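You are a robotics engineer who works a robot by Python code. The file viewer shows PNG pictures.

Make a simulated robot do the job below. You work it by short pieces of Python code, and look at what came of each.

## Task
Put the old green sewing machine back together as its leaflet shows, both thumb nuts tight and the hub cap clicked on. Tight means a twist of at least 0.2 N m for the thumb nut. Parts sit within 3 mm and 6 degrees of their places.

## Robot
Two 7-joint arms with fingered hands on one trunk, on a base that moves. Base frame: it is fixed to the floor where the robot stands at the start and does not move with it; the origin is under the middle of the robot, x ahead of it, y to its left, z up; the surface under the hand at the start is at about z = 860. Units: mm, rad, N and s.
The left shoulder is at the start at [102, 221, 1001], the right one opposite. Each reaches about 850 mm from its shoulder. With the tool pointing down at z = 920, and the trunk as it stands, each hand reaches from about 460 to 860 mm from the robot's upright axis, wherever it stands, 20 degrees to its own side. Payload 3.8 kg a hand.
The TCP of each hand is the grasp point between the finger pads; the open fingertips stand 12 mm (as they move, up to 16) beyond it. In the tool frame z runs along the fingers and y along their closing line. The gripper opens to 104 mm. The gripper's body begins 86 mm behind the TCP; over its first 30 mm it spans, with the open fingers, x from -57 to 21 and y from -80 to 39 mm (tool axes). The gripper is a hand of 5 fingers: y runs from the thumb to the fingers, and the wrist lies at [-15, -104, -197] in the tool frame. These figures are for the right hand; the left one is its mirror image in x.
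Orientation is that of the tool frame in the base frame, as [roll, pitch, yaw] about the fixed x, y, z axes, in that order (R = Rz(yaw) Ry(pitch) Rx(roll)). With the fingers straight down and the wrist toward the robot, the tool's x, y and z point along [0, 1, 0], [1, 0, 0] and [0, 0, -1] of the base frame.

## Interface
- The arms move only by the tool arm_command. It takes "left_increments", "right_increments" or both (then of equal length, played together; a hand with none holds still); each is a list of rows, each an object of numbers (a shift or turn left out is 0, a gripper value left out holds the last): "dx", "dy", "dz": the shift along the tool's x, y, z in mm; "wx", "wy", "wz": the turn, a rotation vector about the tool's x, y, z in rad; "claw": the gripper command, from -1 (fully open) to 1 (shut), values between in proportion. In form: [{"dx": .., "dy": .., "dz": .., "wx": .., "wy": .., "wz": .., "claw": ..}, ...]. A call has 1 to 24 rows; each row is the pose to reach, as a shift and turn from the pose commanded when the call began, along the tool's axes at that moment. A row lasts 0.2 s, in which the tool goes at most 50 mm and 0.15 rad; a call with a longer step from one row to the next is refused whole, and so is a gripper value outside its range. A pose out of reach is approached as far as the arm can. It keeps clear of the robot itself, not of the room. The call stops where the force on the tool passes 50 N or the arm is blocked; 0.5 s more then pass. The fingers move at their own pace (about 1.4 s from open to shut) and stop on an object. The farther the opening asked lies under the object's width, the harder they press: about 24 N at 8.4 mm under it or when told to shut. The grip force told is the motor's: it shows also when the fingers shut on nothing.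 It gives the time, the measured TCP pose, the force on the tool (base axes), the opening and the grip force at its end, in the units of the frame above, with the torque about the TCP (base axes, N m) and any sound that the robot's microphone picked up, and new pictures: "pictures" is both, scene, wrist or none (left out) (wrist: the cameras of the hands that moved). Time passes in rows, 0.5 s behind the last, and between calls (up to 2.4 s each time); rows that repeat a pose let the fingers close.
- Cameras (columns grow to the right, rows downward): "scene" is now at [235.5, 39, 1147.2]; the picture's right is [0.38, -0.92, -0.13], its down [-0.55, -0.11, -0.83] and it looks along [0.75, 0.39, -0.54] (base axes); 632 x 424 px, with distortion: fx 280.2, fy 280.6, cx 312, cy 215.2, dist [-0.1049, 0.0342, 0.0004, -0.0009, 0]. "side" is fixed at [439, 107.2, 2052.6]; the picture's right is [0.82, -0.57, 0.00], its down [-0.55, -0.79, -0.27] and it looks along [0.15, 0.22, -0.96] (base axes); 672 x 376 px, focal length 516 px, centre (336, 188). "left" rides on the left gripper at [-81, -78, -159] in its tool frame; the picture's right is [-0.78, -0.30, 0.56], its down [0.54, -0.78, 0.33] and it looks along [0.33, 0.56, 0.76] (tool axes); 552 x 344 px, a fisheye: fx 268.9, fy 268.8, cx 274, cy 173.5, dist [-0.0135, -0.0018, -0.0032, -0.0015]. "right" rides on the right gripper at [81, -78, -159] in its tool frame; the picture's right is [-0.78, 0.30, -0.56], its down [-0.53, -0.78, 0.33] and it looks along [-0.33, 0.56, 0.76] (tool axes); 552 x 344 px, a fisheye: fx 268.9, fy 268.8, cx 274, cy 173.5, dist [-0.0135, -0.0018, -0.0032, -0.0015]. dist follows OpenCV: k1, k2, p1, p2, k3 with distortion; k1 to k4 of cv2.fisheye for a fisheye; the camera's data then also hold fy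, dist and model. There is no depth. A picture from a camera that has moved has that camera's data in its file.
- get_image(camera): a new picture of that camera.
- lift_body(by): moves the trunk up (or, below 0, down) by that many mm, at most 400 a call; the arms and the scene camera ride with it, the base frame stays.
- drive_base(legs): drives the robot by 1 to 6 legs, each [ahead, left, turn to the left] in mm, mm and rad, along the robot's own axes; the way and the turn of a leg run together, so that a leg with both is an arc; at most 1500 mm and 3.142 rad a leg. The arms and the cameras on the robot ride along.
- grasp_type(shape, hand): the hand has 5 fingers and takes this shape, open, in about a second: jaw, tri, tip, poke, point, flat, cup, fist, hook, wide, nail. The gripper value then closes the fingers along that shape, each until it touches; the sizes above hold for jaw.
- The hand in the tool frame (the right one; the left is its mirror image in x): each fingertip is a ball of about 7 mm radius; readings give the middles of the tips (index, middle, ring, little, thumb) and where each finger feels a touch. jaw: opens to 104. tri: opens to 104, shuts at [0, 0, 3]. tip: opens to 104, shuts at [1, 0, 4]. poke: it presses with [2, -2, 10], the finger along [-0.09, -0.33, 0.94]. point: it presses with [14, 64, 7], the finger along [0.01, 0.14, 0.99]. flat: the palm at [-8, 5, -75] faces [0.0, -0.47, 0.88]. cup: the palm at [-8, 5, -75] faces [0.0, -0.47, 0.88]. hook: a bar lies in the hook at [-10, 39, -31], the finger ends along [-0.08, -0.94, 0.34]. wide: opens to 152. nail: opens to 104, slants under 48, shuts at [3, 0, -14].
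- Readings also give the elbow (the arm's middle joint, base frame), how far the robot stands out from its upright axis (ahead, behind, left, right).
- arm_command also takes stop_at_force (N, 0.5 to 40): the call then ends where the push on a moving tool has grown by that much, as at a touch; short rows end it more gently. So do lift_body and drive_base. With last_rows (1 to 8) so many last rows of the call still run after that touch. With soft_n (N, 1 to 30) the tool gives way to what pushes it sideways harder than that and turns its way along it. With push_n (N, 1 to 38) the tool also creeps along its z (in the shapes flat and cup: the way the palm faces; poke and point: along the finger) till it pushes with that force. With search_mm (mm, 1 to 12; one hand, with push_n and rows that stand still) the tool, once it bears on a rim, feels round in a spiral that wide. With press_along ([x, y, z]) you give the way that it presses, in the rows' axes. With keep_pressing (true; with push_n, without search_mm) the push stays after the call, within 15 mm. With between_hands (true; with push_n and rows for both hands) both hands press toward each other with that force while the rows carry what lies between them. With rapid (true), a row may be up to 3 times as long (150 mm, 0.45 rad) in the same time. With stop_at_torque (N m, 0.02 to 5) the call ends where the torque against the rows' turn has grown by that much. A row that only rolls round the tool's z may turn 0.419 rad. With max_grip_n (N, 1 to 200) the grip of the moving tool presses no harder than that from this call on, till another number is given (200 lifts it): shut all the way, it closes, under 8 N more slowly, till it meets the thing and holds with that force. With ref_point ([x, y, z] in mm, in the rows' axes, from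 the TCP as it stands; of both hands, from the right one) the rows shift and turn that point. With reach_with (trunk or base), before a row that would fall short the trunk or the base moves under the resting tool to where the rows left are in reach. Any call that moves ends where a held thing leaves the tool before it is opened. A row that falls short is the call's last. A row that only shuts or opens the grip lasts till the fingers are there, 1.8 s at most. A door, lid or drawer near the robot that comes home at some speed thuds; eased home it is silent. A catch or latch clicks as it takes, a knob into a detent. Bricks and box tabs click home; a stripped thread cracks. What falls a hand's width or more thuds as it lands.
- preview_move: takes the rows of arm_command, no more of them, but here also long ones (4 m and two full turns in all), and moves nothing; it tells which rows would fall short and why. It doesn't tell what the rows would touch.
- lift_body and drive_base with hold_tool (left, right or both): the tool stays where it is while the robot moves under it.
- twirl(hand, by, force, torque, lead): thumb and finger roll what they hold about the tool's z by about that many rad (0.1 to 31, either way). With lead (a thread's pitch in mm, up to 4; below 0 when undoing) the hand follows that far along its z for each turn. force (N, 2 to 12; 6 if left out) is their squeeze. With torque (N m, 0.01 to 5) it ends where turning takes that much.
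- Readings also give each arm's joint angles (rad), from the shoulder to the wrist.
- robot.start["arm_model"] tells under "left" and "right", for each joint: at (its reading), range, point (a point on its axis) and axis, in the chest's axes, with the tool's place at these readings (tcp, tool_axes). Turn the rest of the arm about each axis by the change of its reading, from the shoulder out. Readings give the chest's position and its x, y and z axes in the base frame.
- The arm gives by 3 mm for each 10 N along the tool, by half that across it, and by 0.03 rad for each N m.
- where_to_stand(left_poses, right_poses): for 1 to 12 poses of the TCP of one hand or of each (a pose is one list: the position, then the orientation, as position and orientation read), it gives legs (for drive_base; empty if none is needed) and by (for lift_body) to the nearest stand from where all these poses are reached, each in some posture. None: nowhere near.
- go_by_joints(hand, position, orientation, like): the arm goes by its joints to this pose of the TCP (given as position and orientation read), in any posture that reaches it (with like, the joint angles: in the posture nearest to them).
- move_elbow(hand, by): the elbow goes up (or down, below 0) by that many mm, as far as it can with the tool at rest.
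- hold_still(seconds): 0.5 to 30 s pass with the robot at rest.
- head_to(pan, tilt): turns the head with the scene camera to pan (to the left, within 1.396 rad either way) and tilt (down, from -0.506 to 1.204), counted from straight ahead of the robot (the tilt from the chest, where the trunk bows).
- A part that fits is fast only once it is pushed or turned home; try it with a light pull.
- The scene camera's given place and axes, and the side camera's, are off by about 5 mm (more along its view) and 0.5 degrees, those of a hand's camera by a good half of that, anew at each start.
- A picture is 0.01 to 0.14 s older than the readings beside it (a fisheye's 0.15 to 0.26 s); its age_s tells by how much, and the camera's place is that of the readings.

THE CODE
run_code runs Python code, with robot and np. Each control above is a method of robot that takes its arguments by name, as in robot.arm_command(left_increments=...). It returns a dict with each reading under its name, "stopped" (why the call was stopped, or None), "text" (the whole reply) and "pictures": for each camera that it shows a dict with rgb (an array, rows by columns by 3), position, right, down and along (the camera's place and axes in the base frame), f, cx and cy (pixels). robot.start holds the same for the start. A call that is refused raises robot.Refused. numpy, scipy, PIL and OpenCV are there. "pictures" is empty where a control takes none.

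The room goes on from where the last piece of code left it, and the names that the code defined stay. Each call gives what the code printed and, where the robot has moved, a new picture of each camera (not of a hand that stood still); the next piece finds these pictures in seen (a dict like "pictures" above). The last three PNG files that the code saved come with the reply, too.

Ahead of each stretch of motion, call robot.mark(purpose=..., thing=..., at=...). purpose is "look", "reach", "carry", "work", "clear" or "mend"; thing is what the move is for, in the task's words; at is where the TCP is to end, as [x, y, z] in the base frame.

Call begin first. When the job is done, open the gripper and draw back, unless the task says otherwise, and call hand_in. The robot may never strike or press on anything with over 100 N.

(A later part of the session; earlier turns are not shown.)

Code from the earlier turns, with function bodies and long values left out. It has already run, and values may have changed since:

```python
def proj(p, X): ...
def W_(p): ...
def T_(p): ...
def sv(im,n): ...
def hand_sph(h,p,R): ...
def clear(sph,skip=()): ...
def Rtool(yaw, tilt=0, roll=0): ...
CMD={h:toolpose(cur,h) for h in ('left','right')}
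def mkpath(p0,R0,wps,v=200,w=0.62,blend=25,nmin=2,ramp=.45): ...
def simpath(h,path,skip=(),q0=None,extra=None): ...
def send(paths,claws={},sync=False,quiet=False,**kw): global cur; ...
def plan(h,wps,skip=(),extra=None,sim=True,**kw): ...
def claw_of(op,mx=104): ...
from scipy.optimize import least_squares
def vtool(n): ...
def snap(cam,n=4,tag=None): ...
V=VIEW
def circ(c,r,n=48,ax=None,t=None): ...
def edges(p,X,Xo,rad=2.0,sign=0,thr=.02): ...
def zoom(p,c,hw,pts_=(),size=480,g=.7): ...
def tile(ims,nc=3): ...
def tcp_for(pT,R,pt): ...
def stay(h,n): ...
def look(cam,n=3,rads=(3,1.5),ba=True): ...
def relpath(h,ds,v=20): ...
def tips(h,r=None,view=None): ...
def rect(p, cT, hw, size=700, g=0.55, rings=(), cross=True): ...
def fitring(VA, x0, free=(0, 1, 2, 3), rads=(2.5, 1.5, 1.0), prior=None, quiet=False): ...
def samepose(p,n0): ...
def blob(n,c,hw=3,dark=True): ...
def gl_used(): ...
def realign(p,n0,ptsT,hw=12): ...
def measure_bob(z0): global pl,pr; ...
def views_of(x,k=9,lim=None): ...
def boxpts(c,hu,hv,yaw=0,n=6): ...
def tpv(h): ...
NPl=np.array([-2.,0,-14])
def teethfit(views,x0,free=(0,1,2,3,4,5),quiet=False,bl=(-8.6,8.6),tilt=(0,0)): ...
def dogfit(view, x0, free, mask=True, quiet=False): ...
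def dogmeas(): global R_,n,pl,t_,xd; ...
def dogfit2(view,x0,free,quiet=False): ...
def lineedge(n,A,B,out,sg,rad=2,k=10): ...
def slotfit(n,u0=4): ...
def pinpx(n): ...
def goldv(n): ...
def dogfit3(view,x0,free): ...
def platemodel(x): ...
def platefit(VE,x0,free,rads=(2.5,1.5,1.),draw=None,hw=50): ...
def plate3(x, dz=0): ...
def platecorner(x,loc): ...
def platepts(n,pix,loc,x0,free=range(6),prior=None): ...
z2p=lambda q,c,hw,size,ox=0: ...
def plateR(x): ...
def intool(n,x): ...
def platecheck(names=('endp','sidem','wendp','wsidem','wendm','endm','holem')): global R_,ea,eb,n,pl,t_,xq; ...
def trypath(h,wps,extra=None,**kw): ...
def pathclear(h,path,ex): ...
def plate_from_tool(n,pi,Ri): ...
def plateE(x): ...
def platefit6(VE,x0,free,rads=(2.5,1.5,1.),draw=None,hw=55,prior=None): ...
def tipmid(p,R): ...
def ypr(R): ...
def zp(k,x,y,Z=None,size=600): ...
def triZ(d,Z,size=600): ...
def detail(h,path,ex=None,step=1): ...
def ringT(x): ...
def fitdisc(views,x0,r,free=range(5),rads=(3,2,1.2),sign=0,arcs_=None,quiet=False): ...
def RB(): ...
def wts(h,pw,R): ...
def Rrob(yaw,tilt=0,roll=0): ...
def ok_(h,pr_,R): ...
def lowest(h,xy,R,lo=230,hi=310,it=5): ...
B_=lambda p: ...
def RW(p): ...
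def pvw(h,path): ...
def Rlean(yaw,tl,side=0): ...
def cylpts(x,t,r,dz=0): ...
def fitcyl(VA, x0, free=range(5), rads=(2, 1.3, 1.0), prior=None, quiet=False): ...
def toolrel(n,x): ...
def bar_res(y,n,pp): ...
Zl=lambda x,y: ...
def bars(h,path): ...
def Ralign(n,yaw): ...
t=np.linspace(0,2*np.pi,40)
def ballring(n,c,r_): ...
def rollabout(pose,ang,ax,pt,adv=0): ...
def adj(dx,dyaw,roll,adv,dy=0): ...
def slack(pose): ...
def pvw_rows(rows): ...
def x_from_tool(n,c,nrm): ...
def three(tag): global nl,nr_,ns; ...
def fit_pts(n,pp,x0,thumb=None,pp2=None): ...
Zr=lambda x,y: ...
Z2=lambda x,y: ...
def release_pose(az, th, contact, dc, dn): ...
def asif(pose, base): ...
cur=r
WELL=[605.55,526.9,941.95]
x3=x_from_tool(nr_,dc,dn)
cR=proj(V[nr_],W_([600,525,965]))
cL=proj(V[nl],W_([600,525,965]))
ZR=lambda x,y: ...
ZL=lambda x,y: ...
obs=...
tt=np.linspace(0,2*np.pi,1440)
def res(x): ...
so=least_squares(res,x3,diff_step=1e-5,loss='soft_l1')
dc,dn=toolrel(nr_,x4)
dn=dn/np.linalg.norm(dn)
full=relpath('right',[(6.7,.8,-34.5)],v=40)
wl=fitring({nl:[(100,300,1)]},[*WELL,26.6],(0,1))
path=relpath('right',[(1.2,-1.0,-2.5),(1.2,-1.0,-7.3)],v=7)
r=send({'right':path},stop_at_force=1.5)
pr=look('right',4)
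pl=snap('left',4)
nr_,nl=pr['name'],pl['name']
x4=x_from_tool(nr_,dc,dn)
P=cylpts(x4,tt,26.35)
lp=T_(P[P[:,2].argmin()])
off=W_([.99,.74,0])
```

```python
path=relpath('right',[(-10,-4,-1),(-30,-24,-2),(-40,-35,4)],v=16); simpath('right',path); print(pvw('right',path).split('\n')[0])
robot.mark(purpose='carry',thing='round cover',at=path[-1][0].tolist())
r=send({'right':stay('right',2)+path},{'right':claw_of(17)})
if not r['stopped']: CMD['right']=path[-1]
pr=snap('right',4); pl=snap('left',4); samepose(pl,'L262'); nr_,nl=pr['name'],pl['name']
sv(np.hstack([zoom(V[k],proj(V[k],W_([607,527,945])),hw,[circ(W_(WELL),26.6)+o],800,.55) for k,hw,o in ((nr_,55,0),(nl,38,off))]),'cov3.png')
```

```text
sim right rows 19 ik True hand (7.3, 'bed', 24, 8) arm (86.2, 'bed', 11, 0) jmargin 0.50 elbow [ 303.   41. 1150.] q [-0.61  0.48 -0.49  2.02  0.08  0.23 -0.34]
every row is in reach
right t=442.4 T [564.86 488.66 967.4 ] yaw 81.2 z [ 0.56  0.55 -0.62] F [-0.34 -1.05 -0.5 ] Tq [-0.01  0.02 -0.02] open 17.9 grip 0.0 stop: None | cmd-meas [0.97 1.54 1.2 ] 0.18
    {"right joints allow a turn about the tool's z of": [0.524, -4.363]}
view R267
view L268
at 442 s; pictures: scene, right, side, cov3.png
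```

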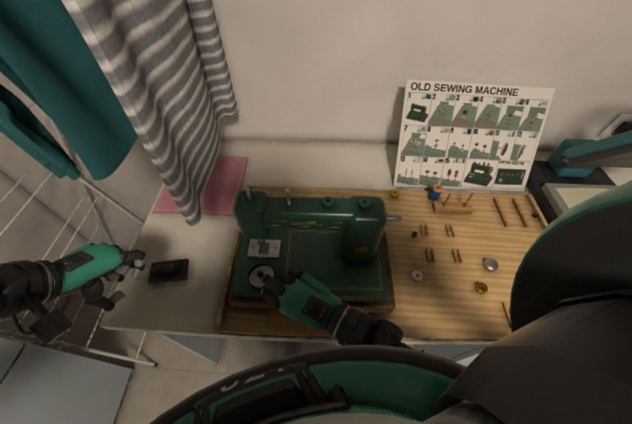

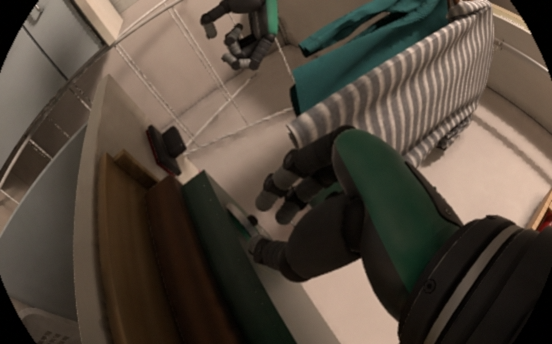

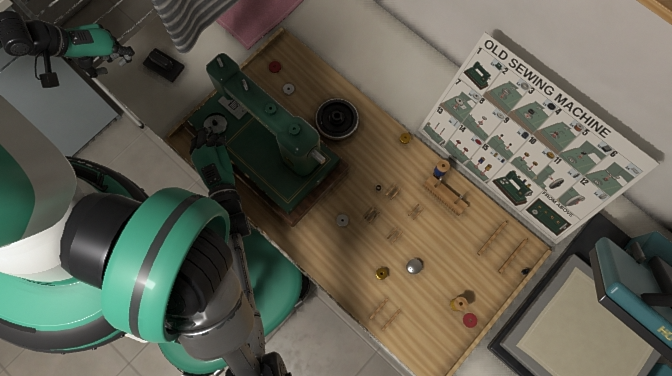

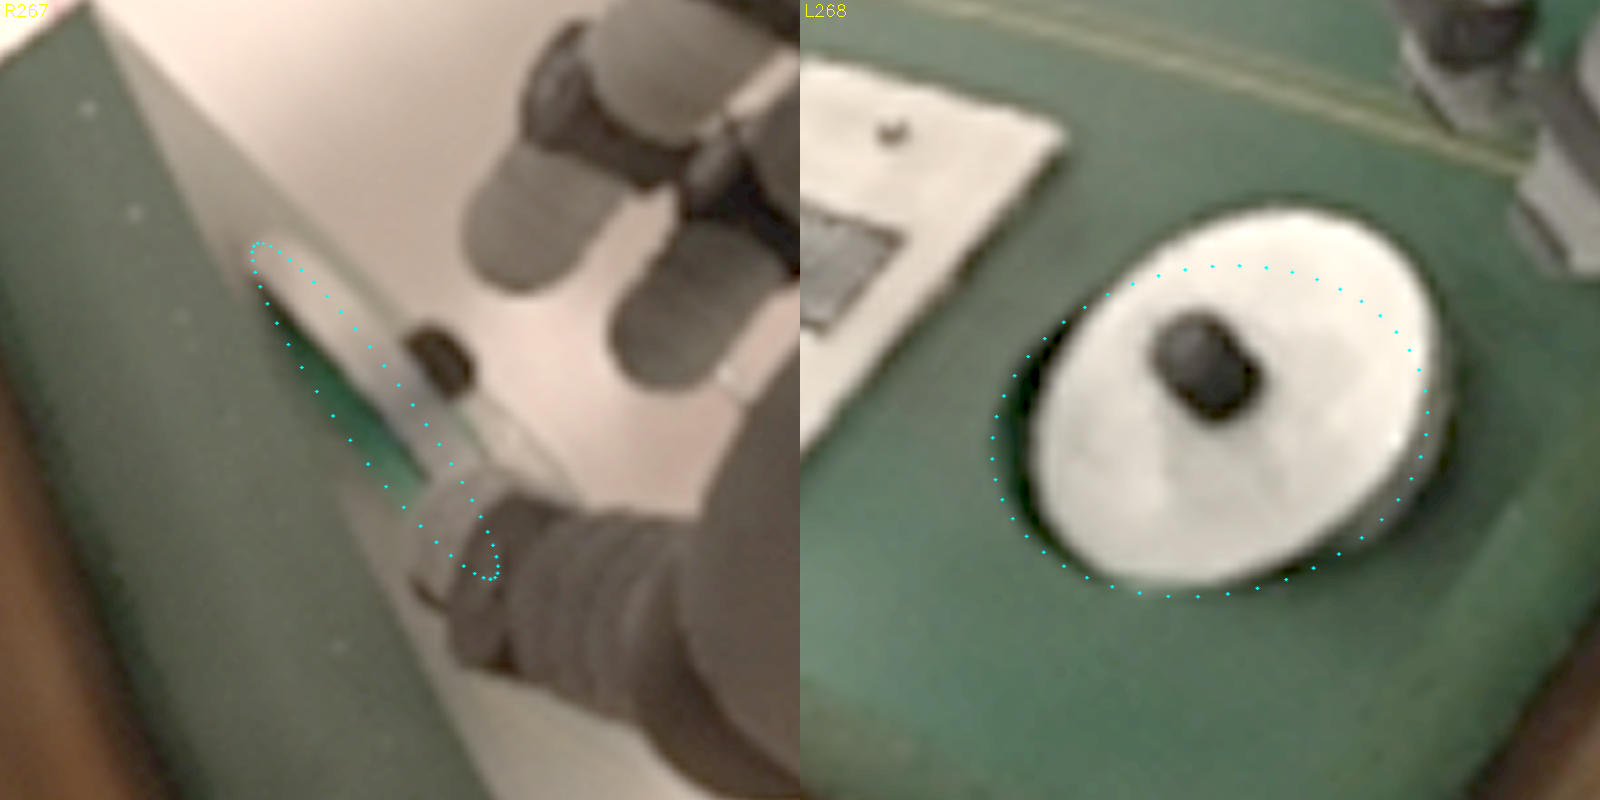

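```python
ps=snap('scene',6); ns=ps['name']; pd=snap('side',6); nd=pd['name']
cL=proj(V[nl],W_([607,527,945])); ZL=lambda x,y:cL-38+np.array([x-800,y])*76/800
obs=[(nl,0,[ZL(*q) for q in [(1030,450),(1050,370),(1100,295),(1180,235),(1290,207),(1380,235),(1430,320),(1425,420),(1370,500),(1270,565),(1160,585),(1070,545)]])]
def res(x):
    e=[]
    for n_,dz,pp in obs:
        P=proj(V[n_],cylpts(x,tt,26.35,dz)+off); e+=[np.linalg.norm(P-q,axis=1).min() for q in pp]
    e+=list(proj(V[nl],cylpts(x,np.array([0.]),0,10.5)+off)[0]-ZL(1197,352))
    cR=proj(V[nr_],W_([607,527,945])); e+=list(proj(V[nr_],cylpts(x,np.array([0.]),0,10.5))[0]-(cR-55+np.array([452,348])*110/800))
    return np.array(e)
so=least_squares(res,[603,523,948,-15,12],diff_step=1e-5,loss='soft_l1'); x5=so.x; print(x5.round(2),so.fun.round(1))
nn=ringT(x5)[:,2]; print('lean',np.degrees(np.arccos(nn[2])),'az',np.degrees(np.arctan2(nn[1],nn[0])))
P=T_(cylpts(x5,tt,26.35,-5.5)); i=P[:,2].argmin(); print('low',P[i],np.linalg.norm(P[i,:2]-WELL[:2])); P=T_(cylpts(x5,tt,26.35)); i=P[:,2].argmax(); print('high top',P[i],np.linalg.norm(P[i,:2]-WELL[:2]))
print(tips('right',view=nr_)[[0,1,4]])
sv(tile([zoom(V[k],proj(V[k],W_([607,527,945])),hw,[cylpts(x5,t,26.35)+o,cylpts(x5,t,26.35,-5.5)+o,circ(W_(WELL),26.6)+o,cylpts(x5,t,5.2,10.5)+o],600,.55) for k,hw,o in ((nr_,45,0),(nl,34,off),(ns,22,0))],3),'cov3.png')
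```

```text
view S269
view D270
[603.07 524.06 945.39 -14.     7.83] [ 0.6  0.1  0.1  0.   0.5  0.8  0.1  0.1  0.5  0.8  0.1  0.5 -0.9 -0.8  0.8  0.1]
lean 16.00279653712472 az 60.39052127921308
low [614.86 544.74 932.83] 20.12475670716889
high top [590.58 502.02 952.65] 29.03889643871122
[[560.01 505.2  972.55]
 [577.67 496.63 979.53]
 [564.78 479.25 954.16]]
at 442 s; pictures: cov3.png
```

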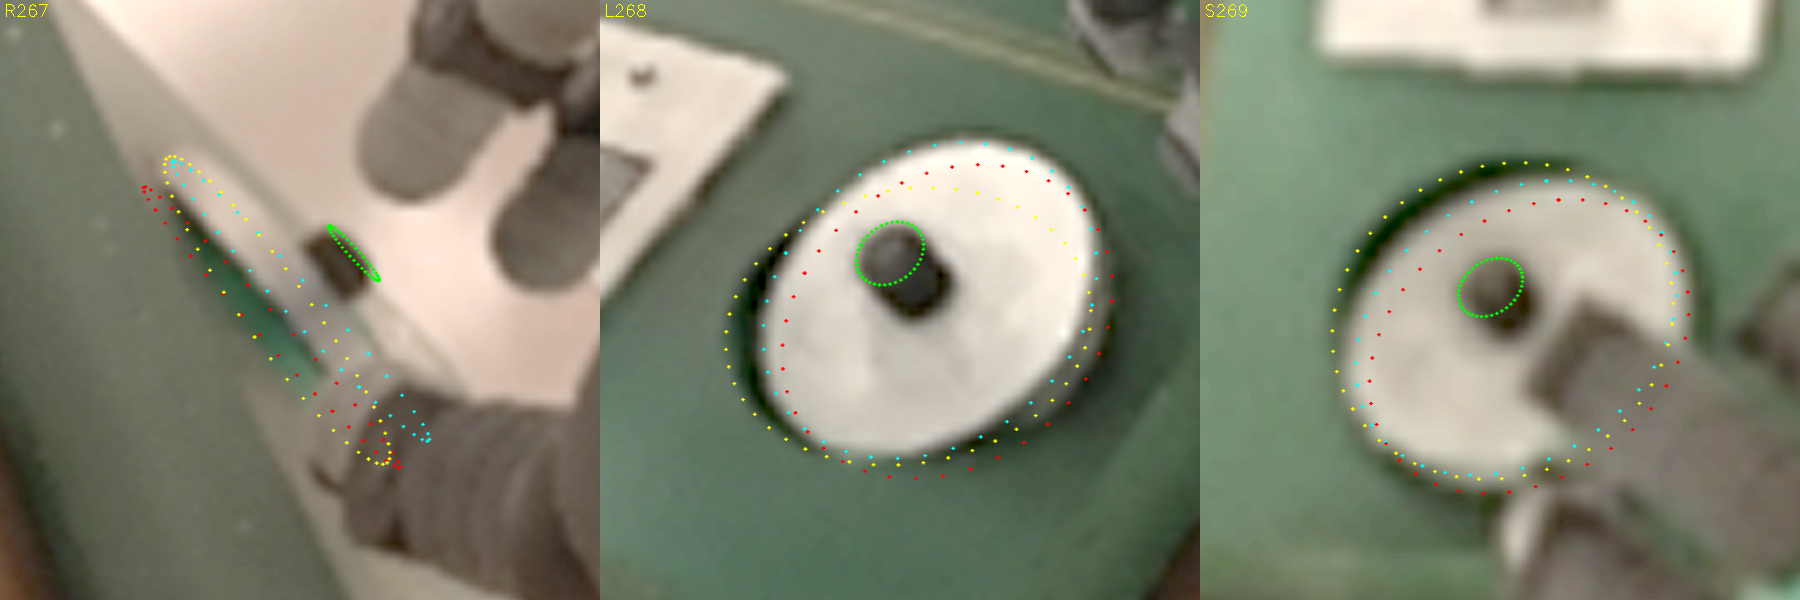

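```python
pr=look('right',4); nr_=pr['name']; t_,R_=vtool(nr_); TH=np.array([.2,-17.3,2.8]); print(cur['right_fingertips'][4]); TH=np.array(cur['right_fingertips'][4])*.5+np.array([.2,cur['right_fingertips'][4][1],2.8])*.5
th=T_(t_+R_@TH); d52=np.array([np.cos(np.radians(52)),np.sin(np.radians(52)),0]); W0=np.array([605.55,526.9,0])
tg=lambda s,z:W0+s*d52+[0,0,z]-th
print(th,tg(-34.5,963.5))
p1=relpath('right',[tg(-48,963),tg(-34.7,963.5)],v=40)
robot.mark(purpose='work',thing='round cover',at=(CMD['right'][0]+W_(tg(-30.5,953.8))).tolist())
p0,R0_=CMD['right']
p2_=mkpath(*p1[-1],[(p0+W_(tg(*a)),None) for a in ((-35.3,956),(-35,954.2),(-30.5,953.8))],v=7,blend=1,ramp=.2)
r=send({'right':p1+p2_},stop_at_force=4)
if not r['stopped']: CMD['right']=p2_[-1]
pr=look('right',4); pl=snap('left',4); samepose(pl,'L262'); nr_,nl=pr['name'],pl['name']; print(tips('right',view=nr_)[4]-W0)
sv(np.hstack([zoom(V[k],proj(V[k],W_([607,527,945])),hw,[circ(W_(WELL),26.6)+o],800,.55) for k,hw,o in ((nr_,55,0),(nl,38,off))]),'cov3.png')
```

```text
view R271
 tcp [564.62 489.22 967.4 ] cmd-act [1.21 0.98 1.2 ] tilt [553.59 551.36] pts 0 crv 6
[-0.3, -17.3, 3.2]
[564.45 478.82 953.25] [19.86 20.9  10.25]
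right t=446.2 T [583.84 510.8  969.5 ] yaw 81.1 z [ 0.55  0.55 -0.62] F [-1.11 -1.29 -0.5 ] Tq [-0.02  0.   -0.03] open 18.3 grip 0.0 stop: stopped in row 15 (right hand): the force on the tool changed by as much as was asked; the commanded pose now lies on the row's line, as far along as the tool got | cmd-meas [ 4.31  3.44 -0.35] 0.11
    {'right_touch': [None, None, None, None, [1.1, -20.3, 11.8]], "right joints allow a turn about the tool's z of": [0.524, -4.538], 'stopped in row 15 (right hand)': "the force on the tool changed by as much as was asked; the commanded pose now lies on the row's line, as far along as the tool got"}
view R272
 tcp [583.85 510.19 970.33] cmd-act [-0.01  0.61 -0.83] tilt [553.73 550.91] pts 0 crv 2
view L273
[-21.56 -27.12 956.14]
at 446 s; pictures: scene, right, side, cov3.png
```

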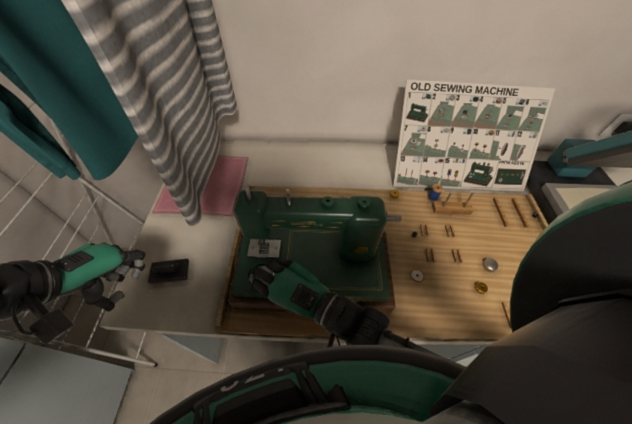

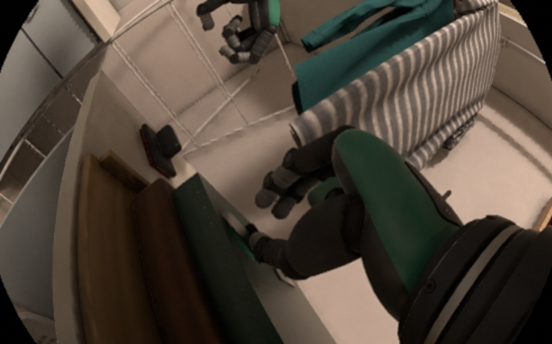

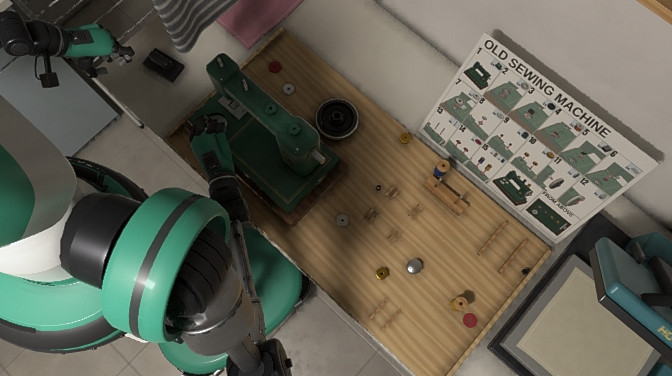

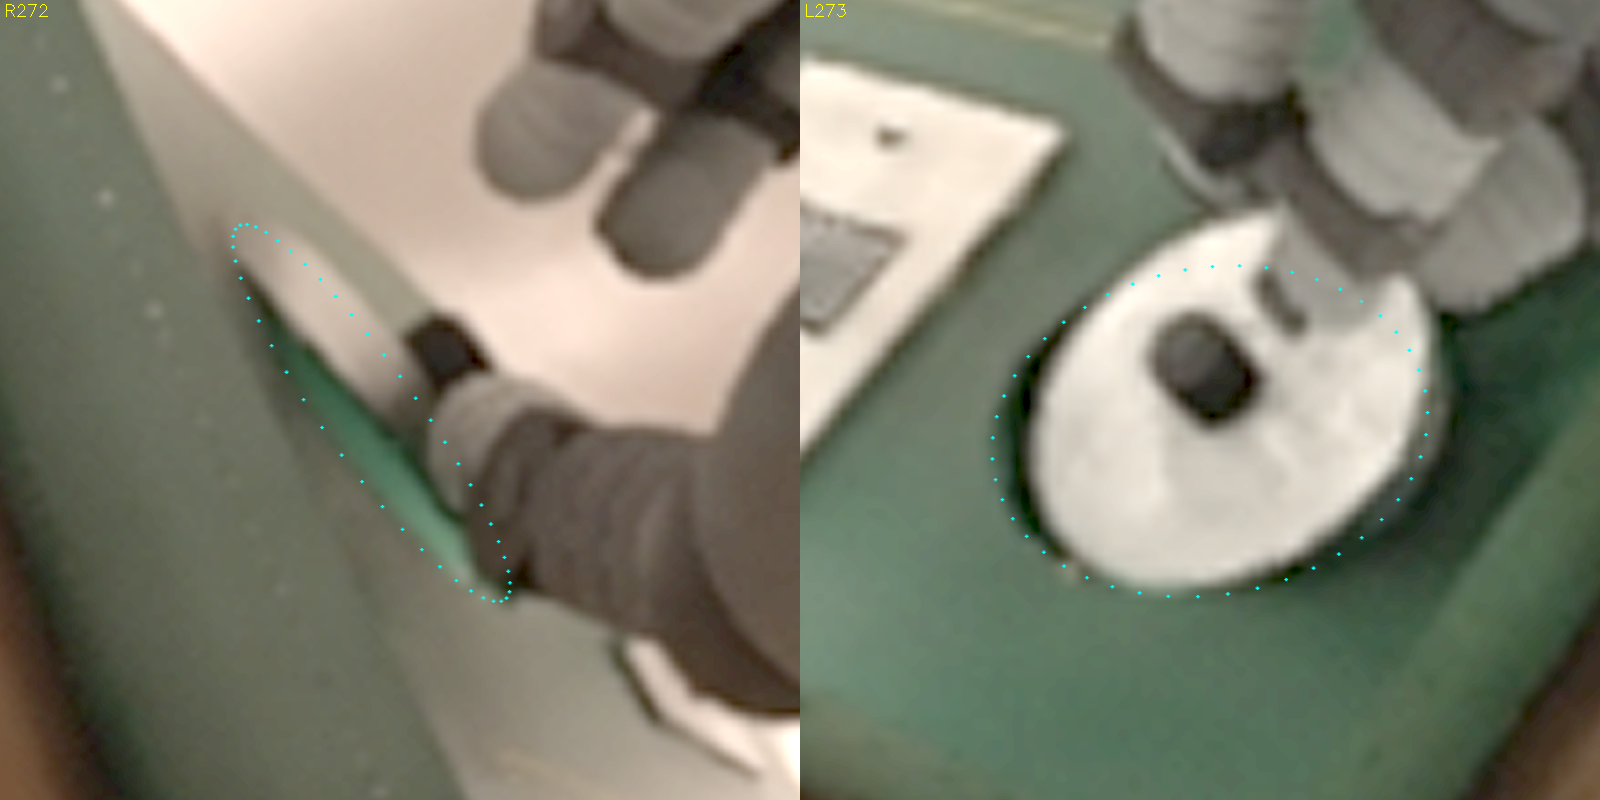

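```python
t_,R_=vtool(nr_); CMD['right']=(CMD['right'][0],p2_[-1][1]); th=T_(t_+R_@TH); print(th-W0)
e_=T_(CMD['right'][0]-t_); bias=np.array([.8,.8,-.6])-e_
tg=lambda s,z:W0+s*d52+[0,0,z]-th+bias
p1=relpath('right',[tg(-36,958),tg(-35,964),tg(-28,964)],v=25)
p0,R0_=CMD['right']; p2_=mkpath(*p1[-1],[(p0+W_(tg(-28,954.3)),None)],v=7,ramp=.2)
r=send({'right':p1+p2_},stop_at_force=2.5)
if not r['stopped']: CMD['right']=p2_[-1]
pr=look('right',4); pl=snap('left',4); samepose(pl,'L262'); nr_,nl=pr['name'],pl['name']; print(tips('right',view=nr_)[4]-W0)
sv(np.hstack([zoom(V[k],proj(V[k],W_([607,527,945])),hw,[circ(W_(WELL),26.6)+o],800,.55) for k,hw,o in ((nr_,55,0),(nl,38,off))]),'cov3.png')
```

```text
[-21.87 -27.12 956.19]
right t=449.0 T [590.94 515.44 972.9 ] yaw 81.2 z [ 0.55  0.55 -0.62] F [-0.01  0.41  0.1 ] Tq [ 0.01 -0.02  0.04] open 16.4 grip 0.0 stop: stopped in row 11 (right hand): the force on the tool changed by as much as was asked; the commanded pose now lies on the row's line, as far along as the tool got | cmd-meas [-1.66  0.6  -5.06] 0.13
    {"right joints allow a turn about the tool's z of": [0.524, -4.712], 'stopped in row 11 (right hand)': "the force on the tool changed by as much as was asked; the commanded pose now lies on the row's line, as far along as the tool got"}
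view R274
 tcp [591.1  516.31 973.47] cmd-act [-0.16 -0.87 -0.57] tilt [553.72 551.83] pts 0 crv 14
view L275
[-14.3  -20.98 959.28]
at 449 s; pictures: scene, right, side, cov3.png
```

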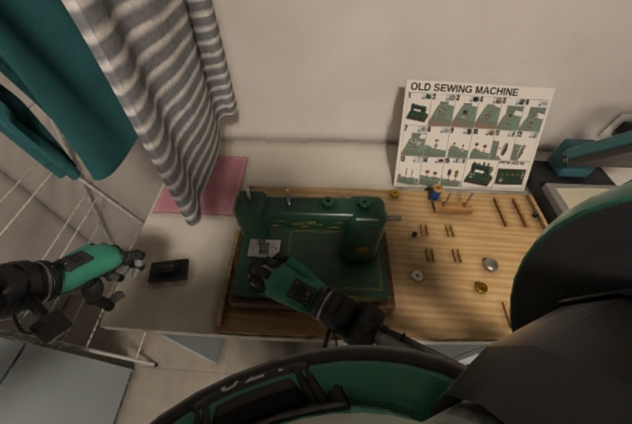

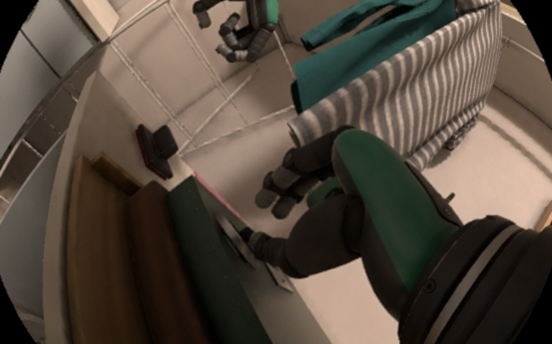

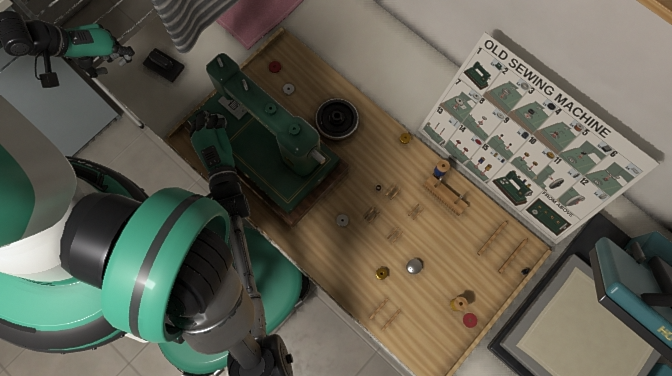

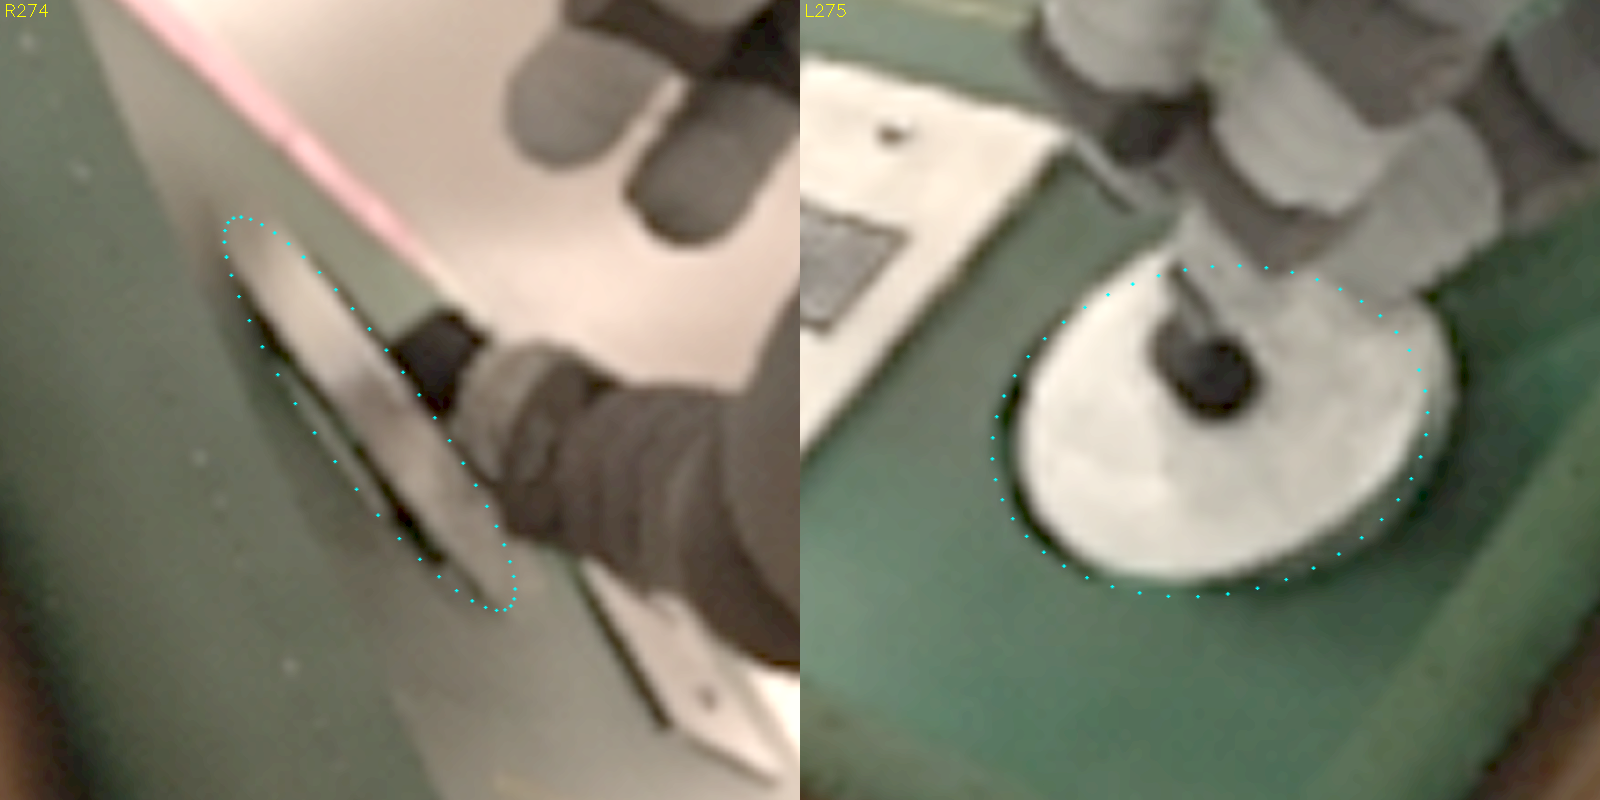

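```python
pl=snap('left',8); samepose(pl,'L262'); nl=pl['name']
xs=x5.copy(); xs[:3]+=T_(off); xs[3:]=[-6,3.5]; xs[2]=945
d=T_(np.array(V[nl]['position']))-xs[:3]; print(np.degrees(np.arctan2(d[1],d[0])))
x6=fitcyl({nl:[(26.35,0,(-100,110),-1)]},xs,rads=(3,2,1.3,1)); 
for lean in (3,5.5,8,11):
    xs[3:]=[-lean*np.sin(np.radians(52)),lean*np.cos(np.radians(52))]; xs[2]=937+5.5+26.35*np.sin(np.radians(lean)); y=fitcyl({nl:[(26.35,0,(-100,110),-1)]},xs,(0,1),rads=(3,2,1.3,1)); print(lean,(y[:2]-T_(off)[:2]-WELL[:2]).round(2))
x6[:3]-=T_(off); nn=ringT(x6)[:,2]; print('lean',np.degrees(np.arccos(nn[2])),'az',np.degrees(np.arctan2(nn[1],nn[0])),x6[:2]-WELL[:2])
sv(tile([zoom(V[k],proj(V[k],W_([607,527,945])),hw,[cylpts(x6,t,26.35)+o,cylpts(x6,t,26.35,-5.5)+o,circ(W_(WELL),26.6)+o],800,.55) for k,hw,o in ((nr_,45,0),(nl,34,off))],3),'cov3.png')
```

```text
view L276
135.28221328978447
[601.03 529.05 950.94  -7.95   8.53] n 45 med 0.09 [0.0]
[607.01 526.06 943.88  -2.36   1.85] n 39 med 0.23 [-0.02]
3 [ 0.47 -1.58]
[606.03 526.24 945.03  -4.33   3.39] n 38 med 0.18 [0.02]
5.5 [-0.51 -1.4 ]
[604.95 526.34 946.17  -6.3    4.93] n 43 med 0.19 [0.03]
8 [-1.59 -1.3 ]
[603.84 526.83 947.53  -8.67   6.77] n 42 med 0.11 [-0.02]
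11 [-2.7  -0.81]
lean 11.6462839161095 az 42.6776417715256 [-5.51  1.41]
at 449 s; pictures: cov3.png
```

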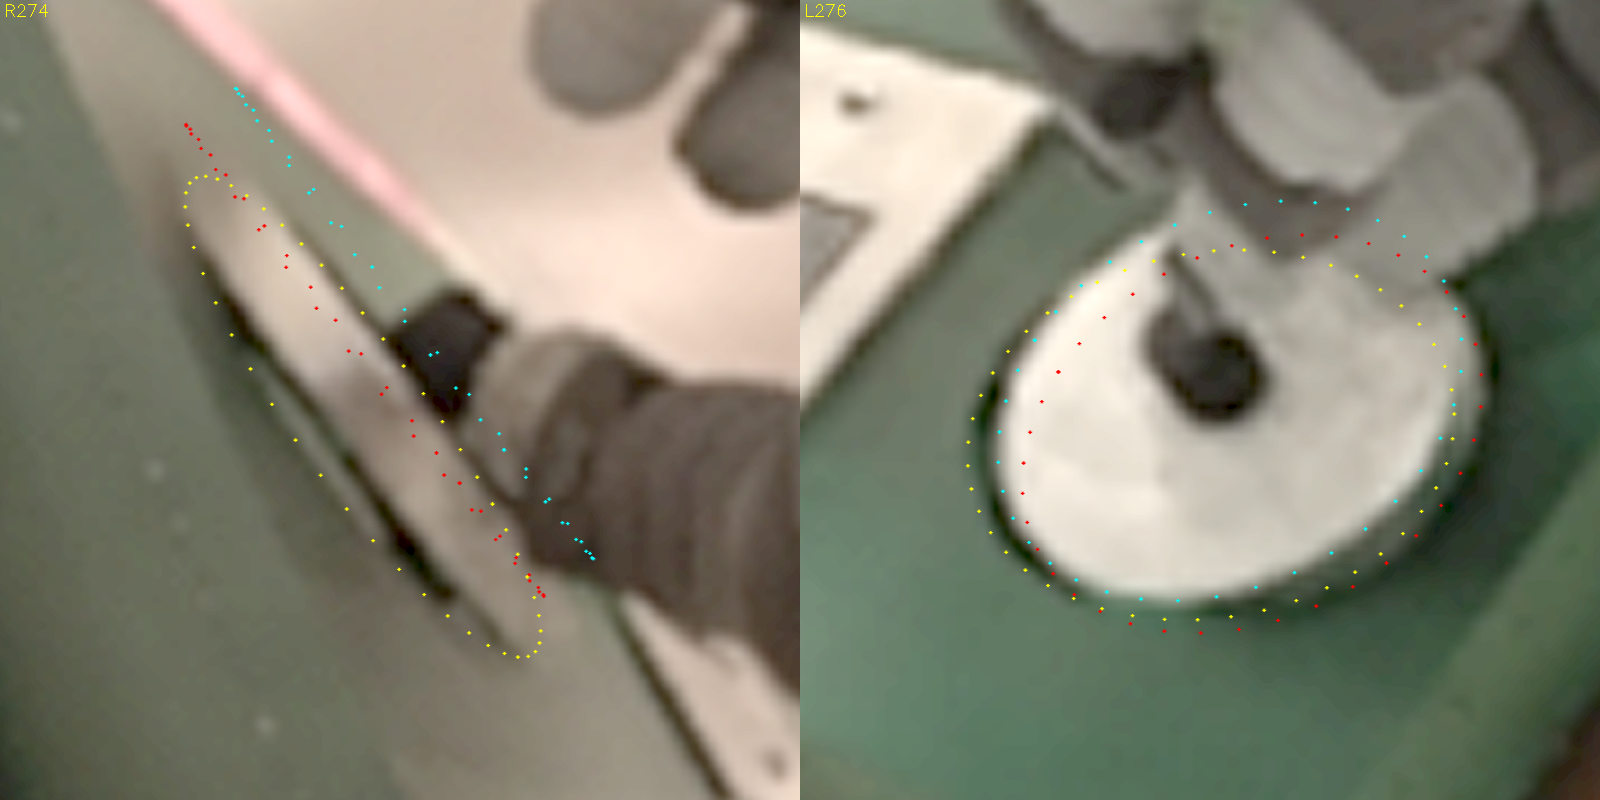

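```python
t_,R_=vtool(nr_); CMD['right']=(CMD['right'][0],p2_[-1][1]); th=T_(t_+R_@TH)
d52=np.array([np.cos(np.radians(43)),np.sin(np.radians(43)),0])
e_=T_(CMD['right'][0]-t_); bias=np.array([0,.5,-.8])-e_
tg=lambda s,z:W0+s*d52+[0,0,z]-th+bias
p1=relpath('right',[tg(-27,962),tg(-39,962),tg(-39,954.5)],v=25)
p0,R0_=CMD['right']; p2_=mkpath(*p1[-1],[(p0+W_(tg(-34.5,954)),None),(p0+W_(tg(-29.8,951.8)),None)],v=6,blend=1,ramp=.2)
r=send({'right':p1}); 
if not r['stopped']:
    CMD['right']=p1[-1]; r=send({'right':p2_},stop_at_force=4)
    if not r['stopped']: CMD['right']=p2_[-1]
pr=look('right',4); pl=snap('left',4); samepose(pl,'L262'); nr_,nl=pr['name'],pl['name']; print(tips('right',view=nr_)[4]-W0)
sv(np.hstack([zoom(V[k],proj(V[k],W_([607,527,945])),hw,[circ(W_(WELL),26.6)+o],800,.55) for k,hw,o in ((nr_,55,0),(nl,38,off))]),'cov3.png')
```

```text
right t=451.0 T [577.56 512.95 966.9 ] yaw 81.2 z [ 0.56  0.55 -0.62] F [ 0.47 -0.62  0.  ] Tq [ 0.01 -0.   -0.01] open 16.4 grip 0.1 stop: None | cmd-meas [-0.37 -1.75  0.95] 0.26
    {"right joints allow a turn about the tool's z of": [0.349, -4.538]}
right t=453.0 T [580.15 514.41 966.6 ] yaw 81.2 z [ 0.56  0.55 -0.62] F [ 0.2  -0.46  0.4 ] Tq [0.03 0.02 0.  ] open 18.9 grip 0.2 stop: stopped in row 8 (right hand): the force on the tool changed by as much as was asked; the commanded pose now lies on the row's line, as far along as the tool got | cmd-meas [ 3.77  3.06 -1.45] 0.26
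    {'right_touch': [None, None, None, None, [-2.5, -17.9, 10.8]], "right joints allow a turn about the tool's z of": [0.349, -4.538], 'stopped in row 8 (right hand)': "the force on the tool changed by as much as was asked; the commanded pose now lies on the row's line, as far along as the tool got"}
view R277
 tcp [579.94 515.17 968.17] cmd-act [ 0.21 -0.76 -1.57] tilt [554.9  550.92] pts 0 crv 4
view L278
[-25.46 -22.13 953.98]
at 453 s; pictures: scene, right, side, cov3.png
```

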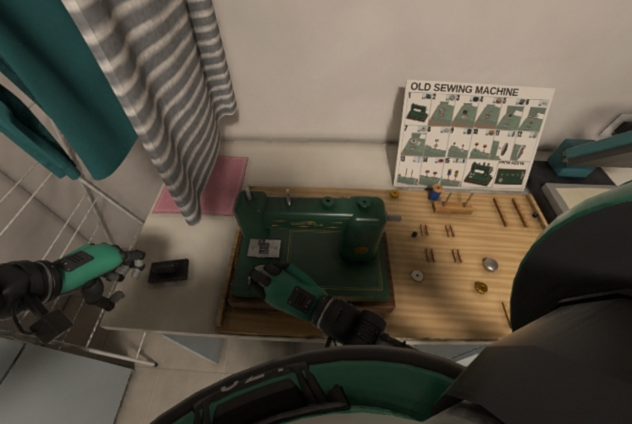

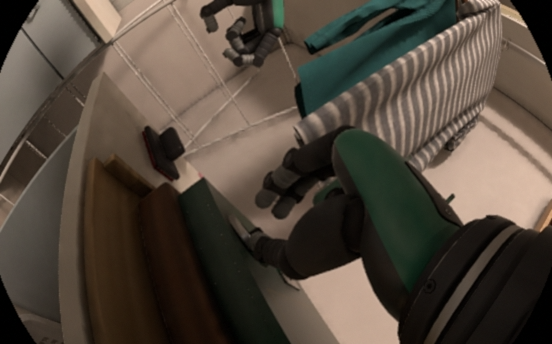

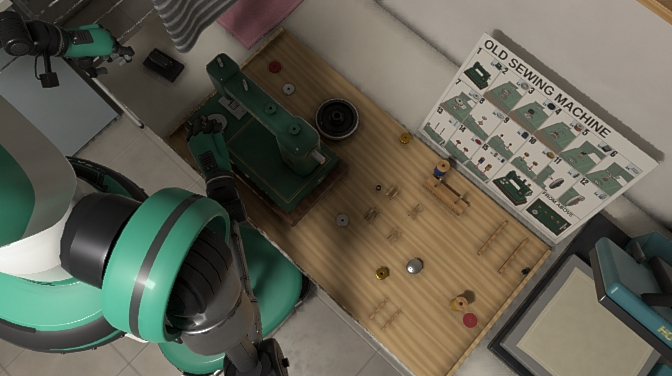

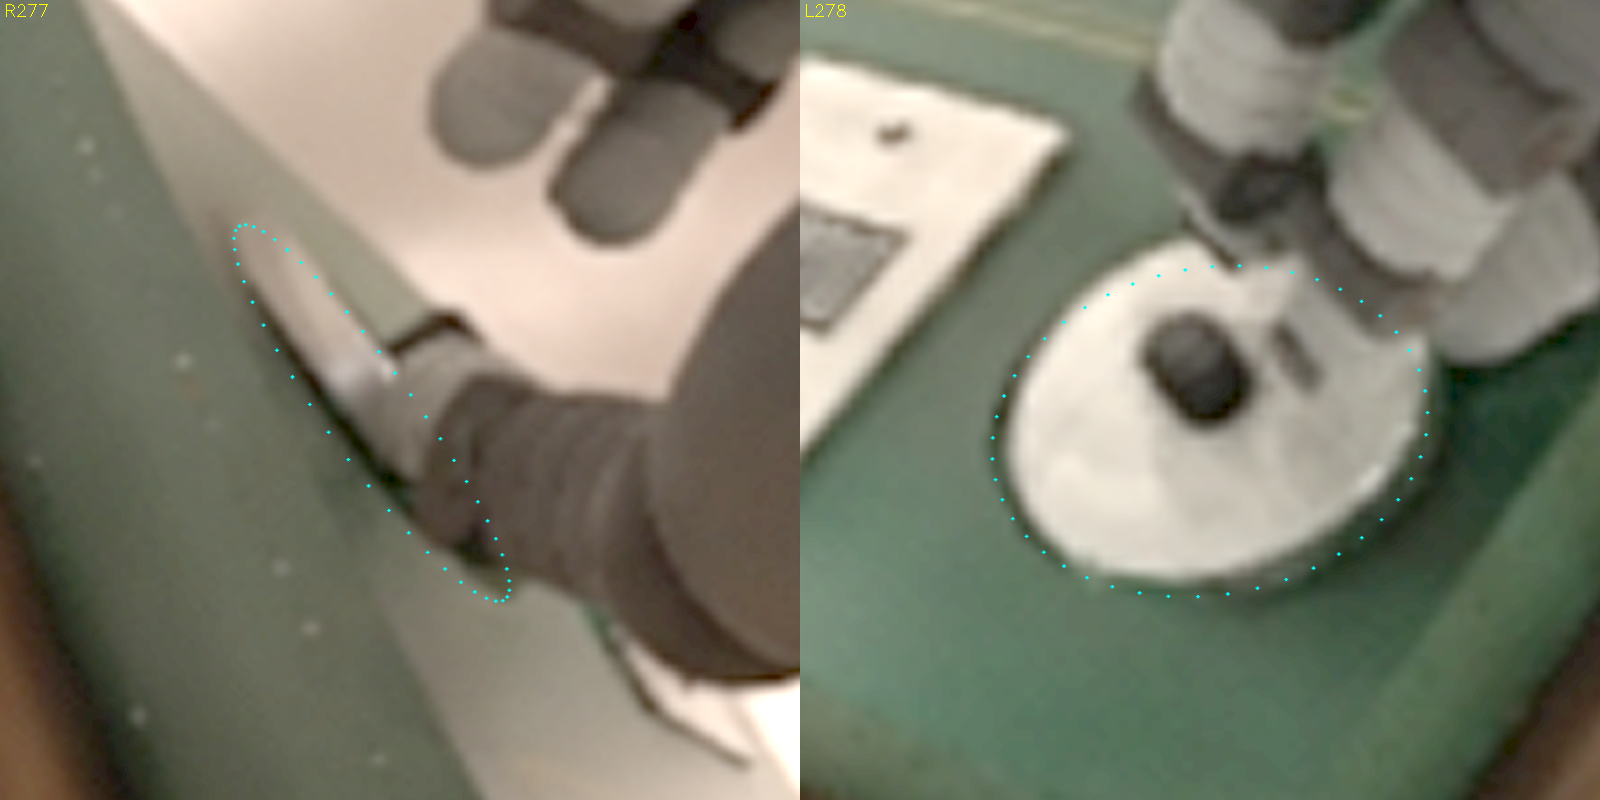

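```python
pl=snap('left',12); samepose(pl,'L262'); nl=pl['name']; ps=snap('scene',8); pd=snap('side',12)
cw=np.array(WELL)+T_(off)
sv(tile([rect(V[k],c_,36,600,rings=[26.6]) for k,c_ in (('L262',cw),('L276',cw),(nl,cw),(ps['name'],WELL),(pd['name'],WELL))]+[zoom(V[nr_],proj(V[nr_],W_([607,527,945])),36,[],600,.5)],3),'cov3.png')
for lean in (5.5,7,8.5,10):
  for az in (20,45,70):
    xs=np.array([606,527,937+5.5+26.35*np.sin(np.radians(lean)),-lean*np.sin(np.radians(az)),lean*np.cos(np.radians(az))]); y=fitcyl({nl:[(26.5,0,(-100,130),-1)]},xs,(0,1),rads=(3,2,1.3,1),quiet=True)
    tq=np.radians(135+np.arange(-100,130,4.)); uv,nr,ok=edges(V[nl],cylpts(y,tq,26.5),cylpts(y,tq,27.5),1,-1); e=((proj(V[nl],cylpts(y,tq,26.5))-uv)*nr).sum(1)[ok]
    print(lean,az,(y[:2]-cw[:2]).round(2),'rms %.3f'%e.std(),ok.sum())
```

```text
view L279
view S280
view D281
5.5 20 [-0.99 -0.69] rms 0.346 57
5.5 45 [-0.45 -1.26] rms 0.331 58
5.5 70 [ 0.21 -1.66] rms 0.357 56
7 20 [-1.8  -0.27] rms 0.262 56
7 45 [-1.09 -0.96] rms 0.274 58
7 70 [-0.25 -1.49] rms 0.386 58
8.5 20 [-2.62  0.16] rms 0.245 56
8.5 45 [-1.69 -0.73] rms 0.243 53
8.5 70 [-0.75 -1.42] rms 0.320 53
10 20 [-3.43  0.58] rms 0.267 55
10 45 [-2.26 -0.41] rms 0.264 51
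10 70 [-1.17 -1.24] rms 0.306 50
at 453 s; pictures: cov3.png
```

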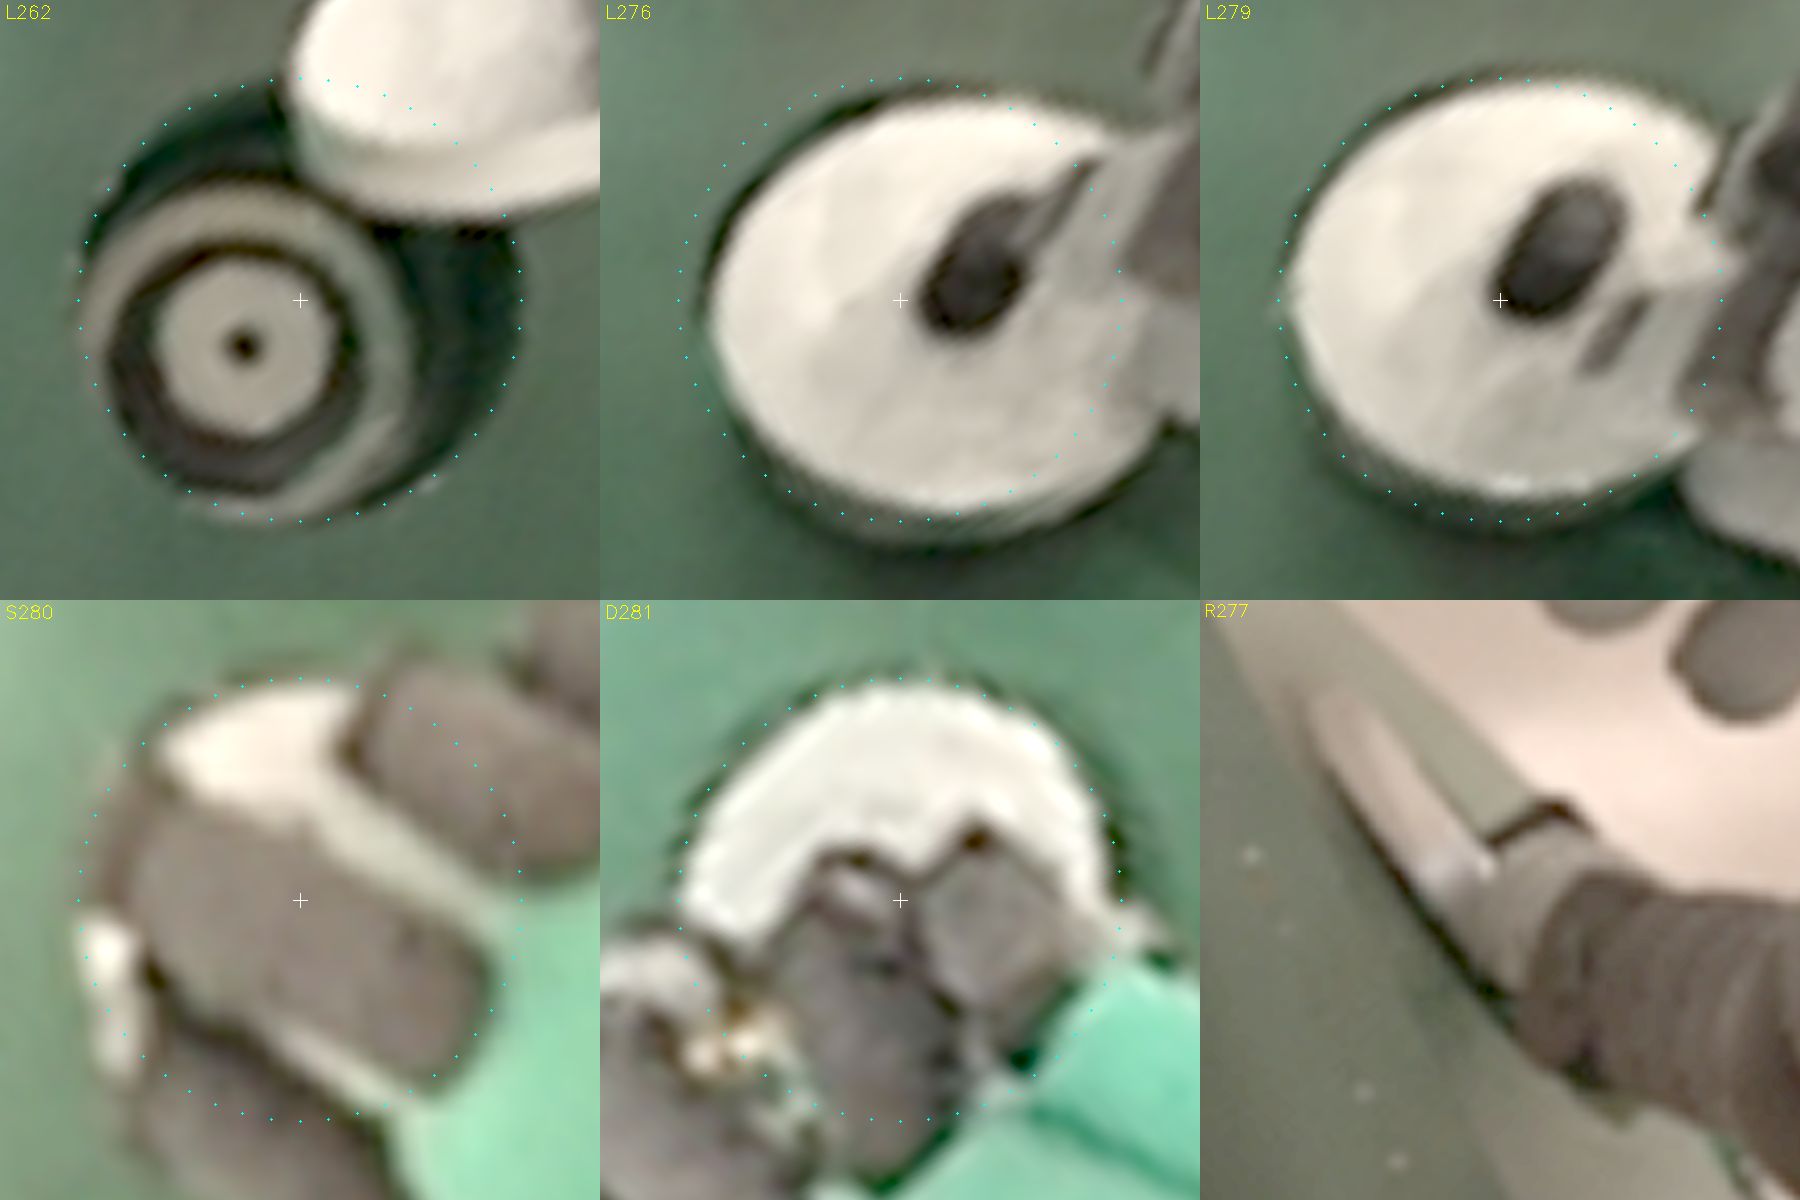

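```python
CMD['right']=(CMD['right'][0],p2_[-1][1]); p0=T_(CMD['right'][0])
pR=plan('right',[(p0+[-8,-7,2],CMD['right'][1]),(p0+[-50,-52,22],CMD['right'][1])],v=90,blend=6)
print(NPl)
for yaw in (-35,-50,-65):
    Rk=Rtool(yaw,0); pk=tcp_for([604.7,527,954.4],Rk,[-2.3,0,-13.8]); print(yaw,pk,clear(hand_sph('left',W_(pk),Rk)))
    pL=plan('left',[(pk+[-12,40,45],Rk),(pk+[0,0,16],Rk)],v=130,blend=20)
    d_=np.linalg.norm(hand_sph('left',*pL[-1])[:,None,:3]-hand_sph('right',*pR[-1])[None,:,:3],axis=2)-hand_sph('left',*pL[-1])[:,None,3]-hand_sph('right',*pR[-1])[None,:,3]; print('  hands apart',d_.min().round())
```

```text
sim right rows 7 ik True hand (12.6, 'bed', 24, 0) arm (108.6, 'bed', 11, 0) jmargin 0.35 elbow [ 274.   16. 1183.] q [-0.8   0.52 -0.43  2.14  0.06  0.28 -0.37]
 preview: every row is in reach
[ -2.   0. -14.]
-35 [606.02 528.88 940.6 ] (-8.1, 'head', 13)
 sim left rows 12 ik True hand (-8.1, 'head', 13, 11) arm (100.2, 'shirt', 11, 11) jmargin 0.32 elbow [ 244.  766. 1135.] q [ 0.28  0.53 -0.89  1.97  0.58 -1.06 -0.04]
 preview: every row is in reach
  hands apart 60.0
-50 [606.46 528.48 940.6 ] (-14.3, 'head', 13)
 sim left rows 12 ik True hand (-14.3, 'head', 13, 11) arm (77.0, 'shirt', 11, 11) jmargin 0.32 elbow [ 262.  776. 1145.] q [ 0.37  0.54 -0.91  1.89  0.84 -1.06 -0.37]
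 preview: every row is in reach
  hands apart 81.0
-65 [606.78 527.97 940.6 ] (-14.6, 'head', 13)
 sim left rows 12 ik True hand (-17.1, 'head', 13, 11) arm (51.8, 'shirt', 11, 11) jmargin 0.33 elbow [ 283.  778. 1152.] q [ 0.45  0.52 -0.94  1.8   1.06 -1.12 -0.68]
 preview: every row is in reach
  hands apart 78.0
at 453 s; pictures: scene, side
```

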